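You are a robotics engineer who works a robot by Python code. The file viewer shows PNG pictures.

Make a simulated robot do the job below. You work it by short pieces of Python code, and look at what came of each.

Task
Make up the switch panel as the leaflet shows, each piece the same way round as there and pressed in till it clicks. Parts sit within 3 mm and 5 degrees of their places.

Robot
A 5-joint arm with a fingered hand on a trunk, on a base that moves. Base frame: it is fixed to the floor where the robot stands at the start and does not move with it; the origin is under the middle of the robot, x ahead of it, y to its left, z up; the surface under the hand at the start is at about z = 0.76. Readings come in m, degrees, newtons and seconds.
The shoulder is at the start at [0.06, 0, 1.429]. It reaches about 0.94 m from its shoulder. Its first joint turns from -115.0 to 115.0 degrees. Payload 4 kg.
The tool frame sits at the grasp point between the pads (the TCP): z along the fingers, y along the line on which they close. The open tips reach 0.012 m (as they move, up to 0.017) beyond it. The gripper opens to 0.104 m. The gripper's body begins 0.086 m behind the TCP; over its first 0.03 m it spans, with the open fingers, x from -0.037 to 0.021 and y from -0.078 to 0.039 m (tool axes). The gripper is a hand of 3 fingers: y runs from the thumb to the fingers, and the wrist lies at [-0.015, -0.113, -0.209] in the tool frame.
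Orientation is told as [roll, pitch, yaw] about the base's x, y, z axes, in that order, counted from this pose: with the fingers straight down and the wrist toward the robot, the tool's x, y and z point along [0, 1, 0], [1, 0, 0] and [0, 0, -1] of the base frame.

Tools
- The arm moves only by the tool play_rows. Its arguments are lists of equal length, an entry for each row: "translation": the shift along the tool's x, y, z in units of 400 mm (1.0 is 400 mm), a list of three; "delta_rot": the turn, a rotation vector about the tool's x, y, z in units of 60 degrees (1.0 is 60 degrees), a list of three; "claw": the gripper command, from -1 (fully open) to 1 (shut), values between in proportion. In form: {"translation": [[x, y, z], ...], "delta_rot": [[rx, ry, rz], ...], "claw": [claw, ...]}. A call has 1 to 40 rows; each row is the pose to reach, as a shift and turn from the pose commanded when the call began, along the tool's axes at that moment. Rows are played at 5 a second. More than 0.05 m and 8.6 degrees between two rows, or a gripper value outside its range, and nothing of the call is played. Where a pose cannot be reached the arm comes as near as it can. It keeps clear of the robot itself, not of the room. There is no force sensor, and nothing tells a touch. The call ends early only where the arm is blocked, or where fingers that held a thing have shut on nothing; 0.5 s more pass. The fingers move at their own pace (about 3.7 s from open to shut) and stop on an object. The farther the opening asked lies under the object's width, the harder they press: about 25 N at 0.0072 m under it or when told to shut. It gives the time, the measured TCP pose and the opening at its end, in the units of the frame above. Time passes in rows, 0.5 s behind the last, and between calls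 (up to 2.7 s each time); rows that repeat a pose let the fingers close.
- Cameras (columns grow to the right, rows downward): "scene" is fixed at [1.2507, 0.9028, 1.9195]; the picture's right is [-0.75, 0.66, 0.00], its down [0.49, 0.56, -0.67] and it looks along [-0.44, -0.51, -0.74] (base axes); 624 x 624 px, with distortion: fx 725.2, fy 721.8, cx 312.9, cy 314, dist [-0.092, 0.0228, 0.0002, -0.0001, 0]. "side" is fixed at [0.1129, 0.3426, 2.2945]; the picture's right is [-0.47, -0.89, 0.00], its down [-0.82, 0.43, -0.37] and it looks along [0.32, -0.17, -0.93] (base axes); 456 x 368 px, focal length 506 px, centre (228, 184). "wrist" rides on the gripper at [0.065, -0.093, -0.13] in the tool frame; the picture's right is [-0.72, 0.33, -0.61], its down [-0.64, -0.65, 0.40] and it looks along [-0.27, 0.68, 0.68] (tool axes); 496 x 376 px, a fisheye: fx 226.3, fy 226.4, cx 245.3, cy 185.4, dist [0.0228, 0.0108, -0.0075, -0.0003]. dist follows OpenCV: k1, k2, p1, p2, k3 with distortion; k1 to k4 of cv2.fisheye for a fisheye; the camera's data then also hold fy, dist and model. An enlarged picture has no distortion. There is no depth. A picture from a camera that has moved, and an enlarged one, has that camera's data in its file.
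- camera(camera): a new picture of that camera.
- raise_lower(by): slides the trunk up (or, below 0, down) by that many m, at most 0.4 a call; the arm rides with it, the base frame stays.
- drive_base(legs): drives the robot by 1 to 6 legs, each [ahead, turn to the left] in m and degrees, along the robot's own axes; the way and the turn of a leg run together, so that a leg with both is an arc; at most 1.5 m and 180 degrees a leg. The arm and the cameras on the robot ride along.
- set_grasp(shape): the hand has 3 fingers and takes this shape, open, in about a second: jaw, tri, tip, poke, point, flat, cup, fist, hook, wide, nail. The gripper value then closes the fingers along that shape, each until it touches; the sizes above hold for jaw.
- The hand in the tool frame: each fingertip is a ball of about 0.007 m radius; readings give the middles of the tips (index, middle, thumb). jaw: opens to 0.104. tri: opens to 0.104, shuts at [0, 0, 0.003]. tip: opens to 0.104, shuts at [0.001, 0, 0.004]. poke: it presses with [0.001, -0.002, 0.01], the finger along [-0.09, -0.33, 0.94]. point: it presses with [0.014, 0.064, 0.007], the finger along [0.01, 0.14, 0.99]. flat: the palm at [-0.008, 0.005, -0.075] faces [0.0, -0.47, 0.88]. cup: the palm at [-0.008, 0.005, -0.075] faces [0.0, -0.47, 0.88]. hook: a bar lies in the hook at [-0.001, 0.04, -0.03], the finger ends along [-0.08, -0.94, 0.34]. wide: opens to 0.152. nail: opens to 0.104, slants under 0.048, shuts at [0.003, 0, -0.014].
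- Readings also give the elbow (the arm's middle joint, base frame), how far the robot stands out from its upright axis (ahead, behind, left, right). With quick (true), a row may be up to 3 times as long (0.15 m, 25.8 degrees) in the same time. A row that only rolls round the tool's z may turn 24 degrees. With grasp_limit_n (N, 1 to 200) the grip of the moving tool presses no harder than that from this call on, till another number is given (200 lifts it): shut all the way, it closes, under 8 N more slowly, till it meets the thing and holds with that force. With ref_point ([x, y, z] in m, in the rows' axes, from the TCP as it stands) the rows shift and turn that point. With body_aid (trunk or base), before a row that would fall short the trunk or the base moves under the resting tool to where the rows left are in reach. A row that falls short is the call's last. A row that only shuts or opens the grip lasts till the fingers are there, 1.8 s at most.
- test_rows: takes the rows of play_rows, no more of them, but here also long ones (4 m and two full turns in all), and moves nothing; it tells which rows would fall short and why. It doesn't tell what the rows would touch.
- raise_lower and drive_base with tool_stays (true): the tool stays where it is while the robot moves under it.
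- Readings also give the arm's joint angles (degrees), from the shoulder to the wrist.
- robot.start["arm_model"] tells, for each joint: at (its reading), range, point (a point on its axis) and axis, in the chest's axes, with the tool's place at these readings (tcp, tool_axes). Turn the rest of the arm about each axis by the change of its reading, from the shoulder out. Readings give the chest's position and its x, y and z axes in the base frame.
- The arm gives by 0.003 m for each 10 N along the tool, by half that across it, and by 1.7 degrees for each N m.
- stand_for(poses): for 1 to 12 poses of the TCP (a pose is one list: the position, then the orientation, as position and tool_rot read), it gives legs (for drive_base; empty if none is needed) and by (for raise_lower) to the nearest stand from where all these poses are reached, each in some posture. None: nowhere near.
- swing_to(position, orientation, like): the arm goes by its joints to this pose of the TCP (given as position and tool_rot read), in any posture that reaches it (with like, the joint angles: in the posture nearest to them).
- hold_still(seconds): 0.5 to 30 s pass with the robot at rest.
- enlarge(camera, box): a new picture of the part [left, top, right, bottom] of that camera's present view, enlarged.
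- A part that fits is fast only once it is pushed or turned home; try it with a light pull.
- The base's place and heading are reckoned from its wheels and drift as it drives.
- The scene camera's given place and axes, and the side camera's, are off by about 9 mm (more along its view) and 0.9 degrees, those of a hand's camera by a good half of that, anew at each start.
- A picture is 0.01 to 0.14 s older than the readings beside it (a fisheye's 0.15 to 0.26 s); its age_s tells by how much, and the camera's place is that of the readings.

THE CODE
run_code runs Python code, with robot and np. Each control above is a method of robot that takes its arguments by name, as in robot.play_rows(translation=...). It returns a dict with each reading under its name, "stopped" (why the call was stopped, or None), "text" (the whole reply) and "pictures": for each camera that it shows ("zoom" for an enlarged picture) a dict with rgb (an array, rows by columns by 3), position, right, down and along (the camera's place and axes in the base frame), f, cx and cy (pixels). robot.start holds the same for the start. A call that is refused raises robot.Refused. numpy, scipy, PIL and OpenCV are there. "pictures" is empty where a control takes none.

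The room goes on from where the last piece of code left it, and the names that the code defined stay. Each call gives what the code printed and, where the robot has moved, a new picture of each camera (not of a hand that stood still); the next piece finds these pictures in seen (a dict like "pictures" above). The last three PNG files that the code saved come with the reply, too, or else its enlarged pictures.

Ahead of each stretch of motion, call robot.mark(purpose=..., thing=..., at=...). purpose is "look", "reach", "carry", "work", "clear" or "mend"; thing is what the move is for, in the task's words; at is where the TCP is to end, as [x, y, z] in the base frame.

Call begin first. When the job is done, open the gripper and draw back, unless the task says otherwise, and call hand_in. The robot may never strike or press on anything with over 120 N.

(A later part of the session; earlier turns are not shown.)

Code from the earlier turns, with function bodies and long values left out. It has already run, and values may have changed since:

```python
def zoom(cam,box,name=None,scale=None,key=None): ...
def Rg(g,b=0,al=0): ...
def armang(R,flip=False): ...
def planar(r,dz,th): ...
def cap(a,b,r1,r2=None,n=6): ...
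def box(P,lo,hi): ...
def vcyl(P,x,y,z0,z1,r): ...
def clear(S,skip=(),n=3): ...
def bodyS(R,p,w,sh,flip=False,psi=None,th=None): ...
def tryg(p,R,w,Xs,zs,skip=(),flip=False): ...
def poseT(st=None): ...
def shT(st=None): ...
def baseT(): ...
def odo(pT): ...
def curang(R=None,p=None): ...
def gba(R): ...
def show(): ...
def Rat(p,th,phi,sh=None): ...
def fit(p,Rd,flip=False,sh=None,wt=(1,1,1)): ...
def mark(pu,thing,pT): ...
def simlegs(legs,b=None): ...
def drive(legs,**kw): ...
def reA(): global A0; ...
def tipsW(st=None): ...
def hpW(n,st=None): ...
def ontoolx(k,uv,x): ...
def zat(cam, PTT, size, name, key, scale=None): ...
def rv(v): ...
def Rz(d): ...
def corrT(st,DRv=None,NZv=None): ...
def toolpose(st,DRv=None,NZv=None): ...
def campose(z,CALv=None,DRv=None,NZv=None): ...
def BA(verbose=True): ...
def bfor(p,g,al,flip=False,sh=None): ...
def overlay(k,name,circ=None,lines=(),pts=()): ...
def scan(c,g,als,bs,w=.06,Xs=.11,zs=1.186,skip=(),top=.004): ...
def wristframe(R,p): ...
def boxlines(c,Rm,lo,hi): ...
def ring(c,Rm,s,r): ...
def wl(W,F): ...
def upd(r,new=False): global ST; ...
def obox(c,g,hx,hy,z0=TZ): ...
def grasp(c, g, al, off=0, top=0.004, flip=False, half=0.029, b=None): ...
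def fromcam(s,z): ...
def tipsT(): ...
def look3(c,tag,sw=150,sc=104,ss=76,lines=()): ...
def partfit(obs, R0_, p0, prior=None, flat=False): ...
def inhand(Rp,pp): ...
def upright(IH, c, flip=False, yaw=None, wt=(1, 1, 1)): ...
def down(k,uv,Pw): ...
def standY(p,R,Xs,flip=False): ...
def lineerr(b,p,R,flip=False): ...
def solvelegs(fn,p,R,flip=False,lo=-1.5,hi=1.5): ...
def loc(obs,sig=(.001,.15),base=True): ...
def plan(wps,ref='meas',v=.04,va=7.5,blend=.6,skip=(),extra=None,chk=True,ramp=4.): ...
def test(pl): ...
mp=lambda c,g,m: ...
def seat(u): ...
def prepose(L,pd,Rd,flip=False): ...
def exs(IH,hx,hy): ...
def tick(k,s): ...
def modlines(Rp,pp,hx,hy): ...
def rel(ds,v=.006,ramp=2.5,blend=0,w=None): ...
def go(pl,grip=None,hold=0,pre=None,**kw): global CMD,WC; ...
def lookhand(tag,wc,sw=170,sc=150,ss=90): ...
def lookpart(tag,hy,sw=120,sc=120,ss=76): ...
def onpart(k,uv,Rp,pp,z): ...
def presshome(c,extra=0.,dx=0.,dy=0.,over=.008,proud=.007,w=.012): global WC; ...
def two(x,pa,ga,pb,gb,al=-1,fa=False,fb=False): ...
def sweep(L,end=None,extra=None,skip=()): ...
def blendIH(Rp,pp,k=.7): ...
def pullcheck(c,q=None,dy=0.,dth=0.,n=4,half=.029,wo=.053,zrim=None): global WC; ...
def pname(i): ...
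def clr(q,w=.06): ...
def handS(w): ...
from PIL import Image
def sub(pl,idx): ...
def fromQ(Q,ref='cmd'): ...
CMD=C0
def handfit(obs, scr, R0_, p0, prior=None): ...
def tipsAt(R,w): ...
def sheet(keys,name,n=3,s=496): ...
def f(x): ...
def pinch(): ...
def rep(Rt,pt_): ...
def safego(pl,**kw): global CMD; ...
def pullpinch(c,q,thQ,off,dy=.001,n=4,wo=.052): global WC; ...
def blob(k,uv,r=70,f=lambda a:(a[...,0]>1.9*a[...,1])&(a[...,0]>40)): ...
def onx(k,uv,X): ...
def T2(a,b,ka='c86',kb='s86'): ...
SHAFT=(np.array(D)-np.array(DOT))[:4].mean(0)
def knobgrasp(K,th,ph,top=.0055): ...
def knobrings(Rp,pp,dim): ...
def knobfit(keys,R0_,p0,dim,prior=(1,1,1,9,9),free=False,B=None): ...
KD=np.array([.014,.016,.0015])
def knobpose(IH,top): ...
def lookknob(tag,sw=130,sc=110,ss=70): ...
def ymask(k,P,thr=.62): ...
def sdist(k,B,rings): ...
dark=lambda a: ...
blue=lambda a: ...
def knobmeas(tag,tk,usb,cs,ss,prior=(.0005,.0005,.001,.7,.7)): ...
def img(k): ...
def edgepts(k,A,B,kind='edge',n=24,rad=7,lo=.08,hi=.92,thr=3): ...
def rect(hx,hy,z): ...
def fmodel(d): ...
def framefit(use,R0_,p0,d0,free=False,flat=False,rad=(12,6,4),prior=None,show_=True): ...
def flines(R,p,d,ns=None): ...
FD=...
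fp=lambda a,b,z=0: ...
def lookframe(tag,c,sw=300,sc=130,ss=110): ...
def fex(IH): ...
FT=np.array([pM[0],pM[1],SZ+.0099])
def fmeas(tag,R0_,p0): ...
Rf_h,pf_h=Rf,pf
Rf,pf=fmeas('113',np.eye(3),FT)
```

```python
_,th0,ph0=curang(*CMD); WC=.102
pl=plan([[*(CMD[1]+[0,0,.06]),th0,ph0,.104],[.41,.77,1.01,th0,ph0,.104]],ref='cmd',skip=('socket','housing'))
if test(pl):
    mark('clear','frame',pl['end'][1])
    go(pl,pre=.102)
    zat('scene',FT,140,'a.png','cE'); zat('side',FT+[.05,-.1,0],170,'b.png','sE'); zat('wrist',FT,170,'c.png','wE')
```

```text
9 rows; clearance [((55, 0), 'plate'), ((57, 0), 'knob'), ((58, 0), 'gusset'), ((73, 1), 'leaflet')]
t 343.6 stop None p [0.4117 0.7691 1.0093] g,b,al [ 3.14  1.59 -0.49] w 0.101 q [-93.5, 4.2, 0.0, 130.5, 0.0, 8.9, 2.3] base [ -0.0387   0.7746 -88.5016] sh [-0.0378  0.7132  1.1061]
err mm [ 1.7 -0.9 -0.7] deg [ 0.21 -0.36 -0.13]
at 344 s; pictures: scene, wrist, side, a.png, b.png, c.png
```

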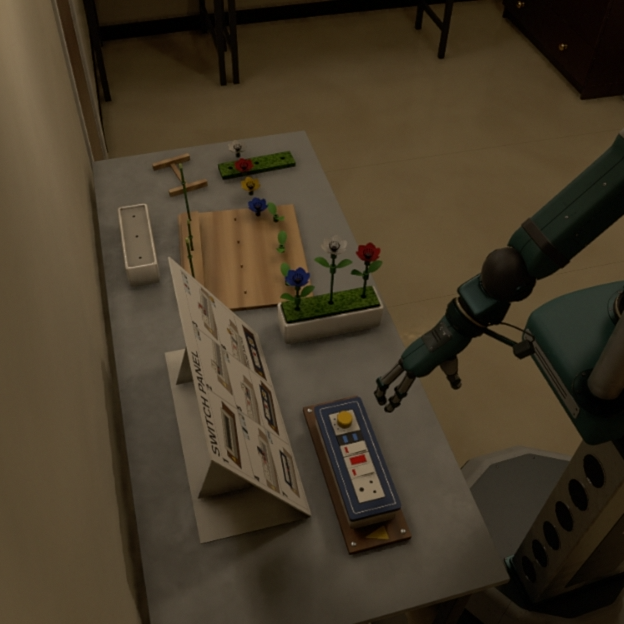

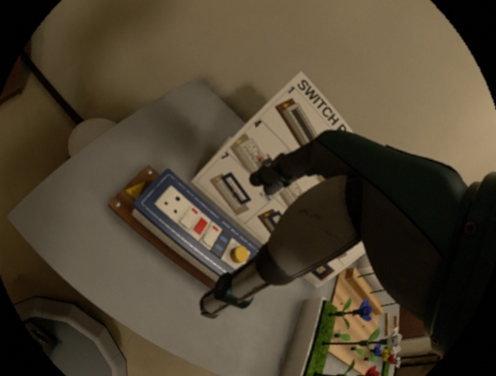

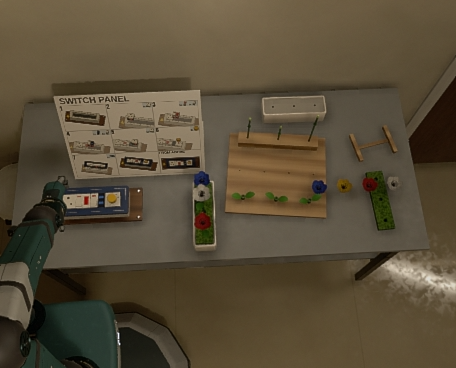

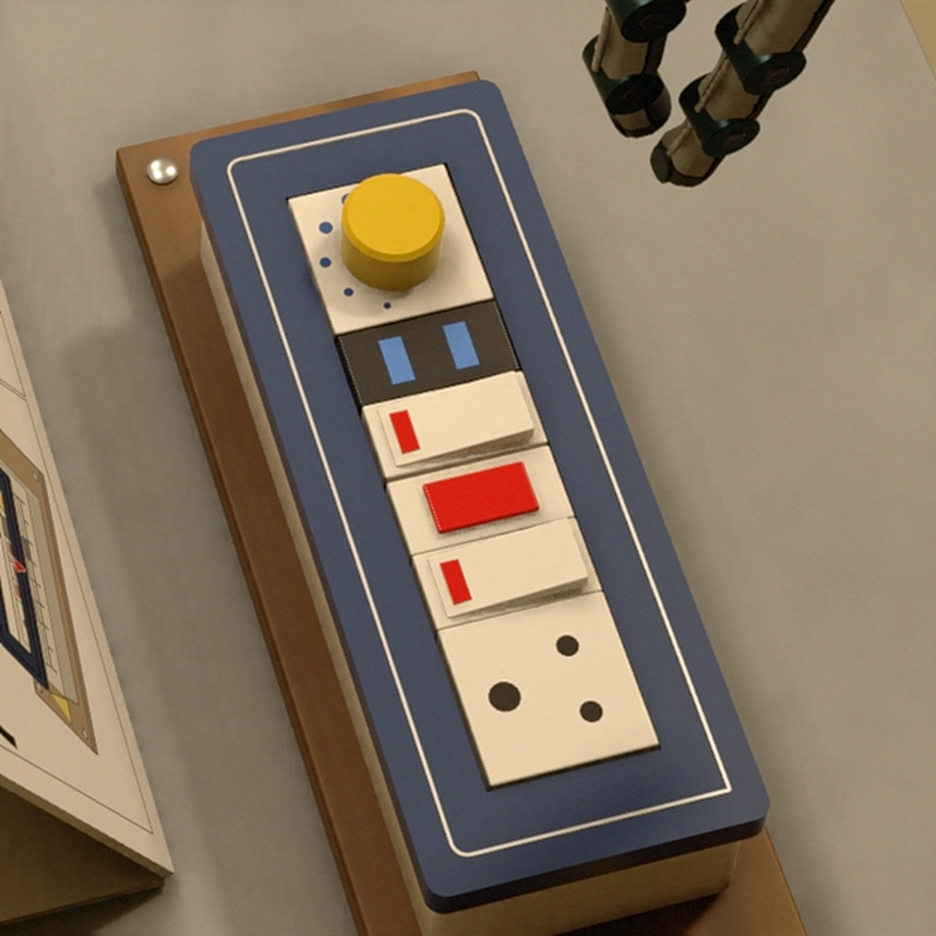

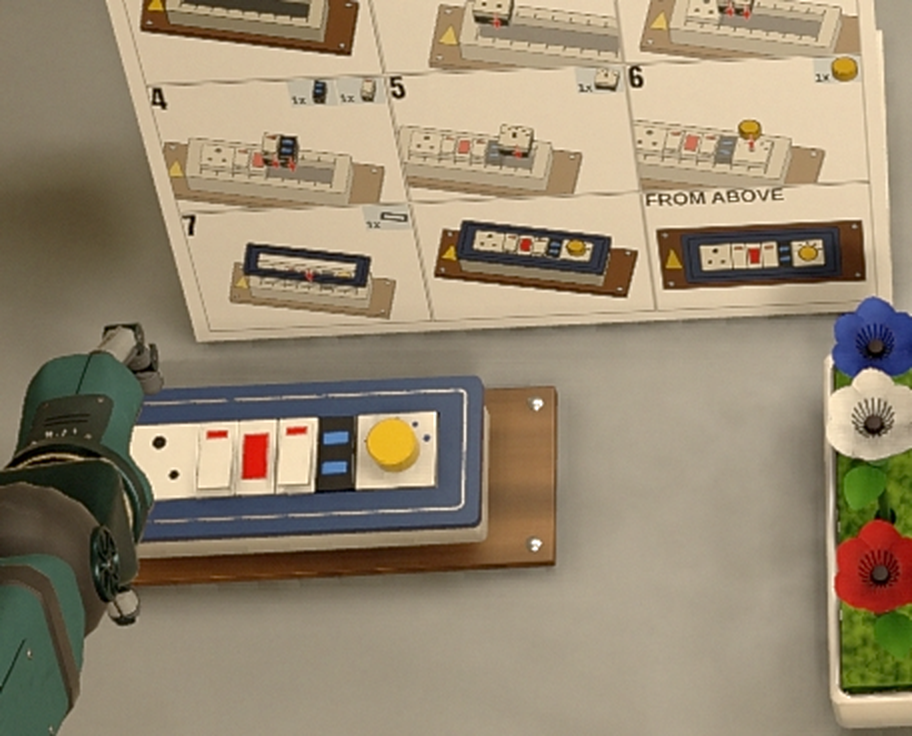

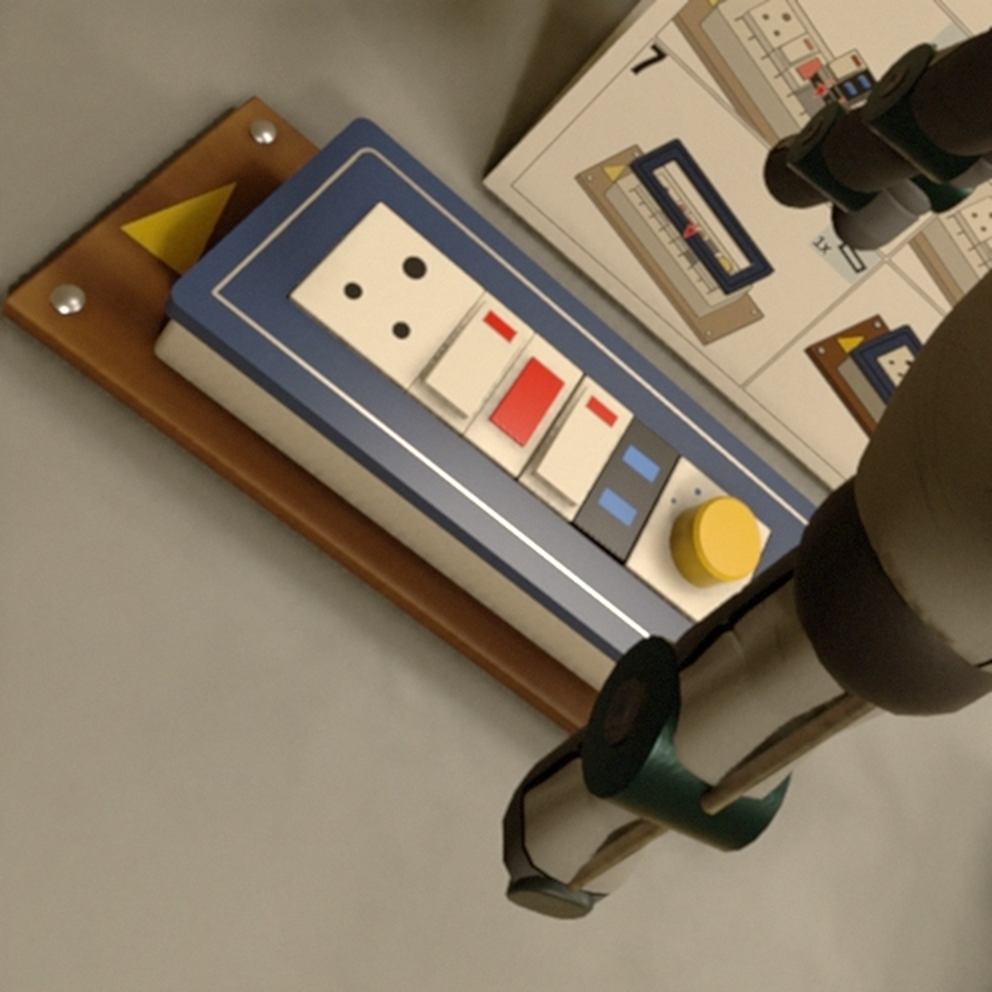

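```python
Rf,pf,_=framefit({'cE':'wL wN wR wF oL oN oR oF','sE':'wR wF:.04:.7 wN:.35:.95'},Rf_h,pf_h,FD,rad=(5,4)); print((pf-FT)*1000)
zat('scene',SHAFT+[0,.008,.006],44,None,'cK'); zat('side',SHAFT+[0,.008,.006],30,None,'sK')
Rk,pk,_=knobfit(['cK','sK'],np.eye(3),SHAFT+[0,0,.0165],KD); print((pk-SHAFT)*1000)
overlay('cK','k1.png',None,knobrings(np.eye(3),SHAFT+[-.0001,-.0001,.0167],KD)); overlay('sK','k2.png',None,knobrings(np.eye(3),SHAFT+[-.0001,-.0001,.0167],KD))
zoom('side',[152,143,206,186.6],'k3.png',key='sL')
ims=[Image.open(n).convert('RGB') for n in ('k1.png','k2.png','k3.png')]
o=Image.new('RGB',(936+912,936)); o.paste(ims[0],(0,0)); o.paste(ims[1],(936,100)); o.save('a.png'); ims[2].save('b.png')
s0=robot.start['pictures']; n1=robot.camera(camera='scene')['pictures']['scene']['rgb']; n2=robot.camera(camera='side')['pictures']['side']['rgb']
o=Image.new('RGB',(1248,624+504))
for i,(a,b) in enumerate(((s0['scene']['rgb'],s0['side']['rgb']),(n1,n2))):
    o.paste(Image.fromarray(np.uint8(a)),(624*i,0)); o.paste(Image.fromarray(np.uint8(b)).resize((624,504),Image.LANCZOS),(624*i,624))
o.save('c.png')
```

```text
frame [0.494  0.7426 0.8202] tiltX,tiltY,yaw [ 0.15 -0.23 -0.22] dims [ 23.21  90.86  45.09 115.2   35.99 106.     9.64]
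{'cE wL': (14, -0.07), 'cE wN': (24, 0.04), 'cE wR': (14, 0.18), 'cE wF': (24, -0.04), 'cE oL': (14, -0.02), 'cE oN': (24, -0.16), 'cE oR': (14, -0.13), 'cE oF': (24, -0.03), 'sE wR': (14, -0.18), 'sE wF': (24, -0.13), 'sE wN': (24, -0.01)}
[ 0.0422 -0.1965  0.7017]
knob [0.4941 0.6753 0.838 ] tilt [-0.14 -0.64] dim [0.014  0.016  0.0015] {'cK': 0.12, 'sK': 0.13}
[-0.0122  0.0612 16.3807]
at 344 s; pictures: a.png, b.png, c.png
```

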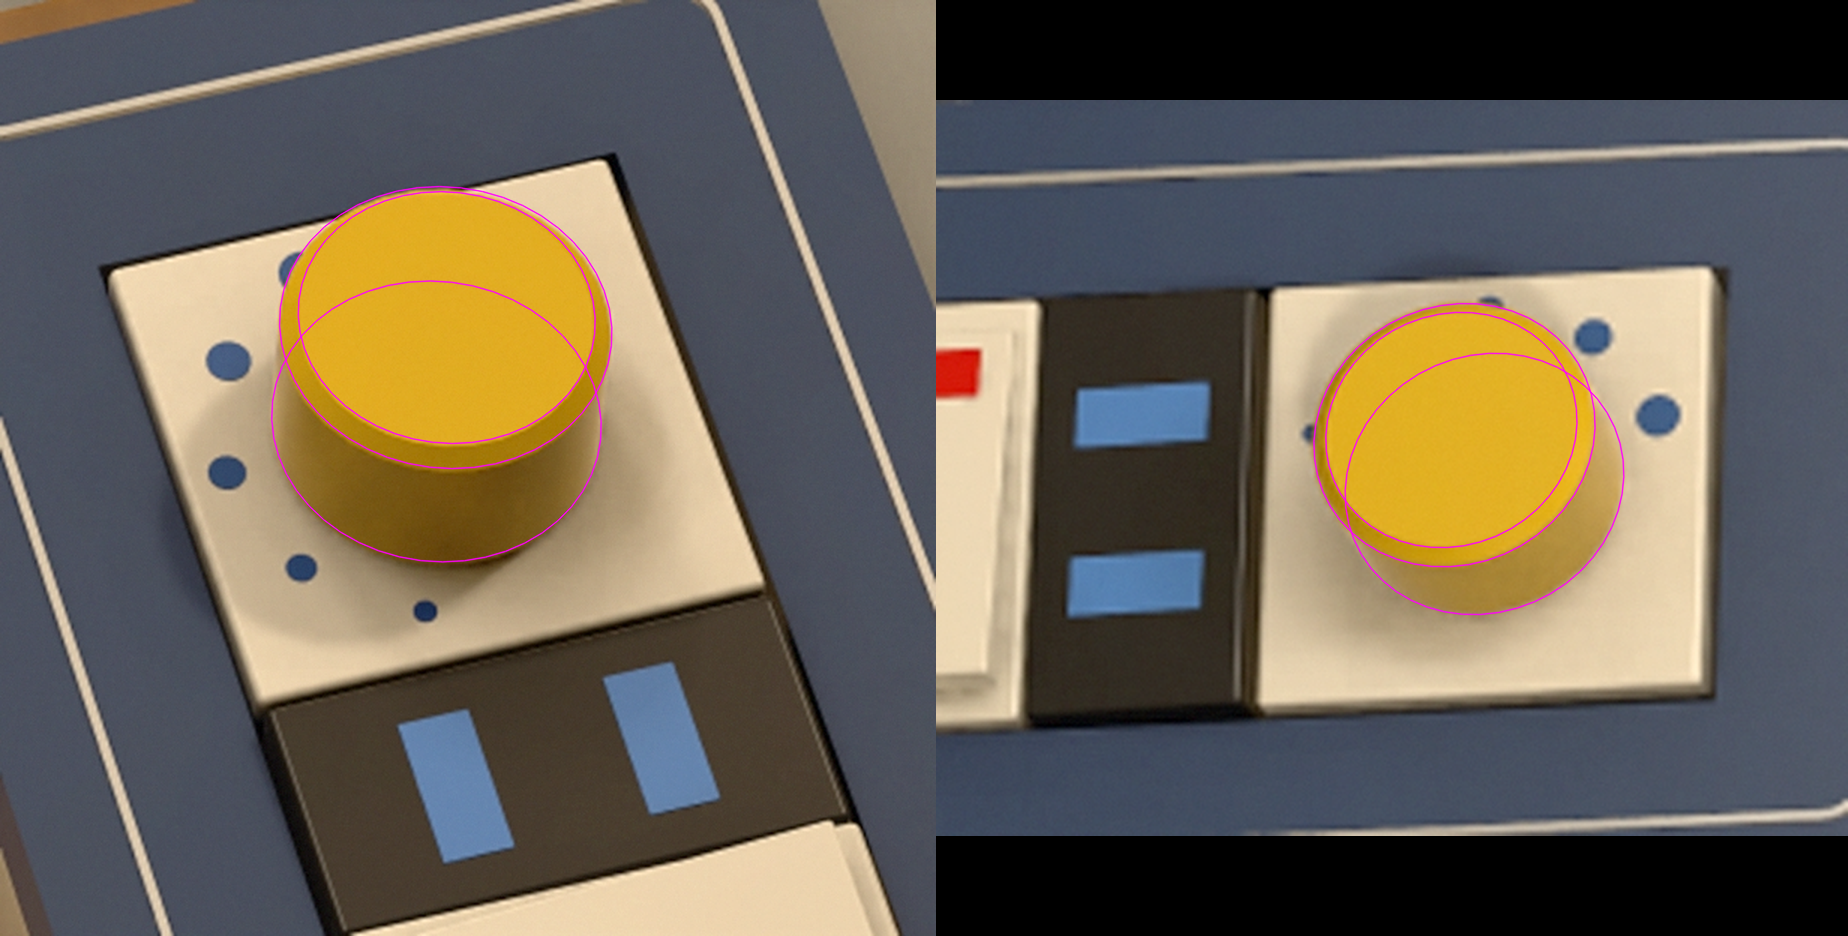

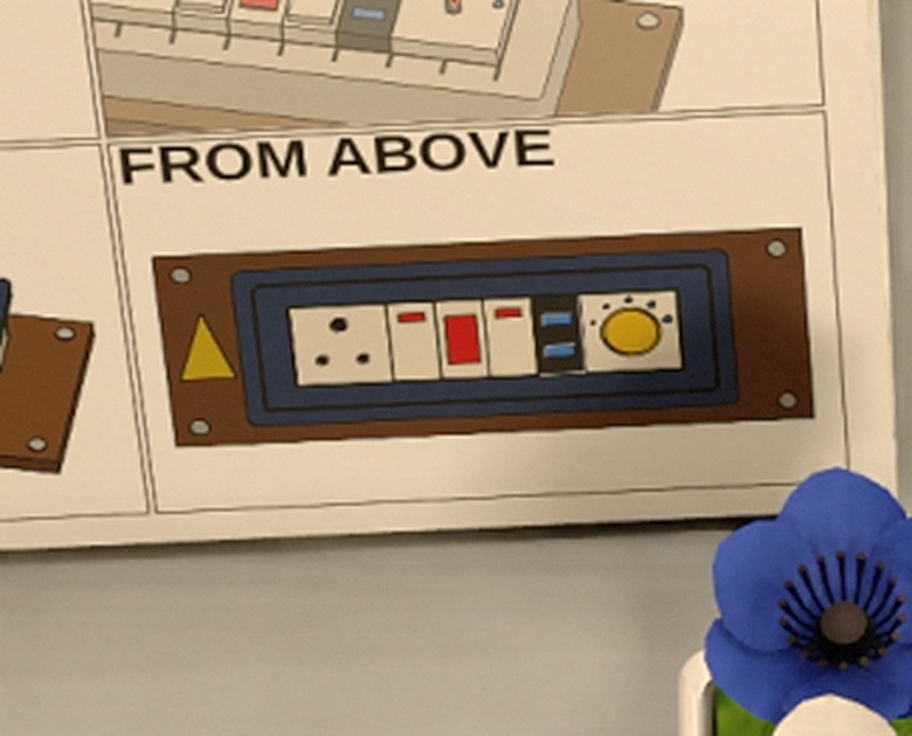

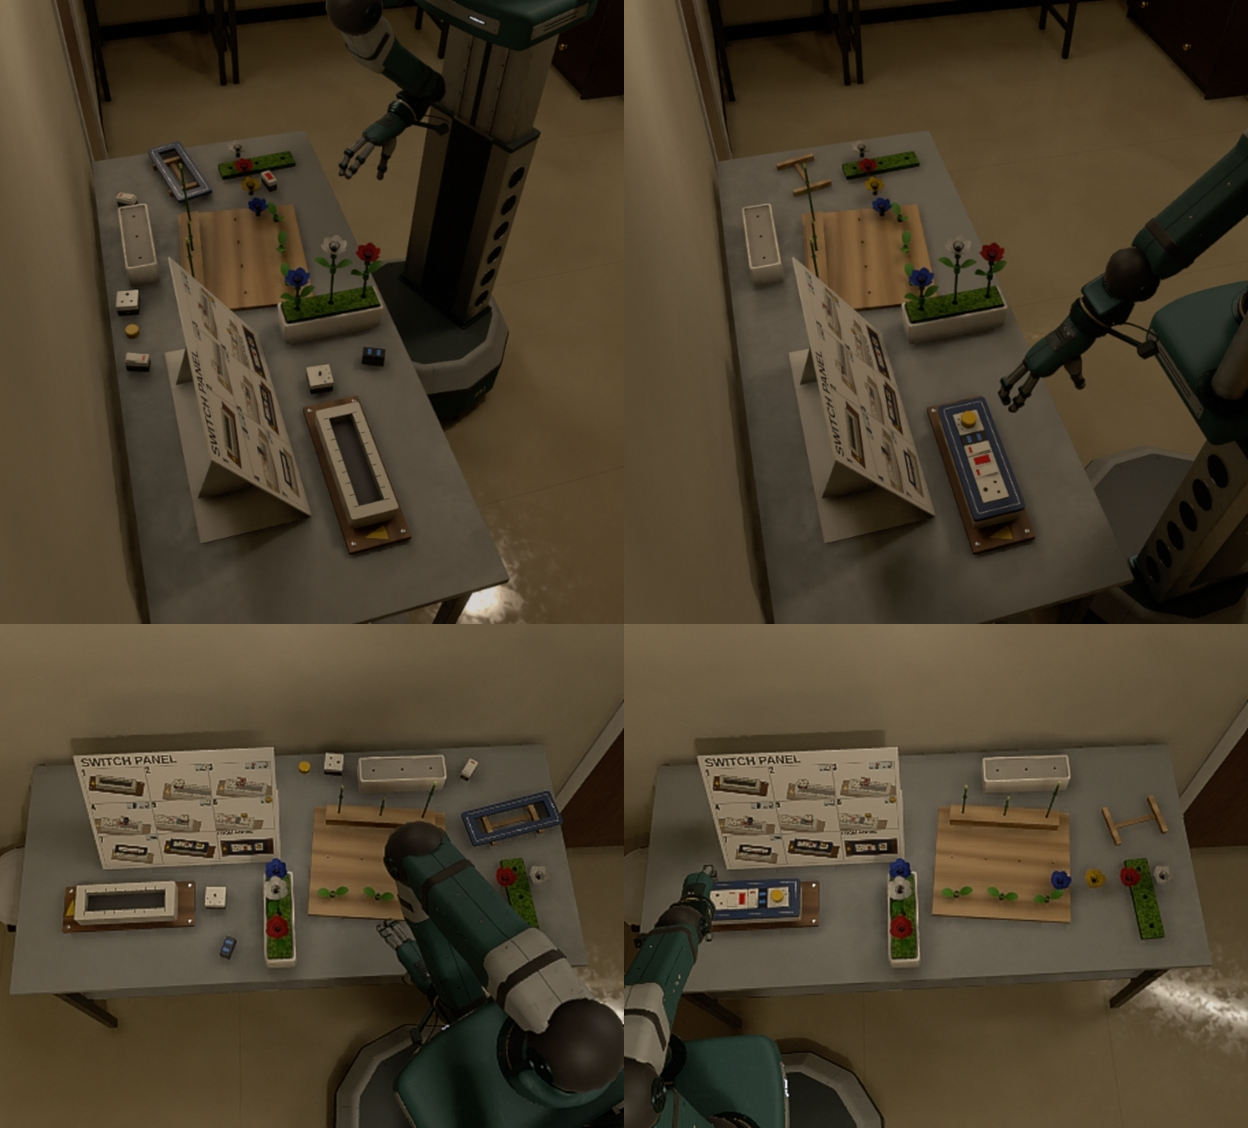

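Request:
hand_in()

```text
Handed in.
```

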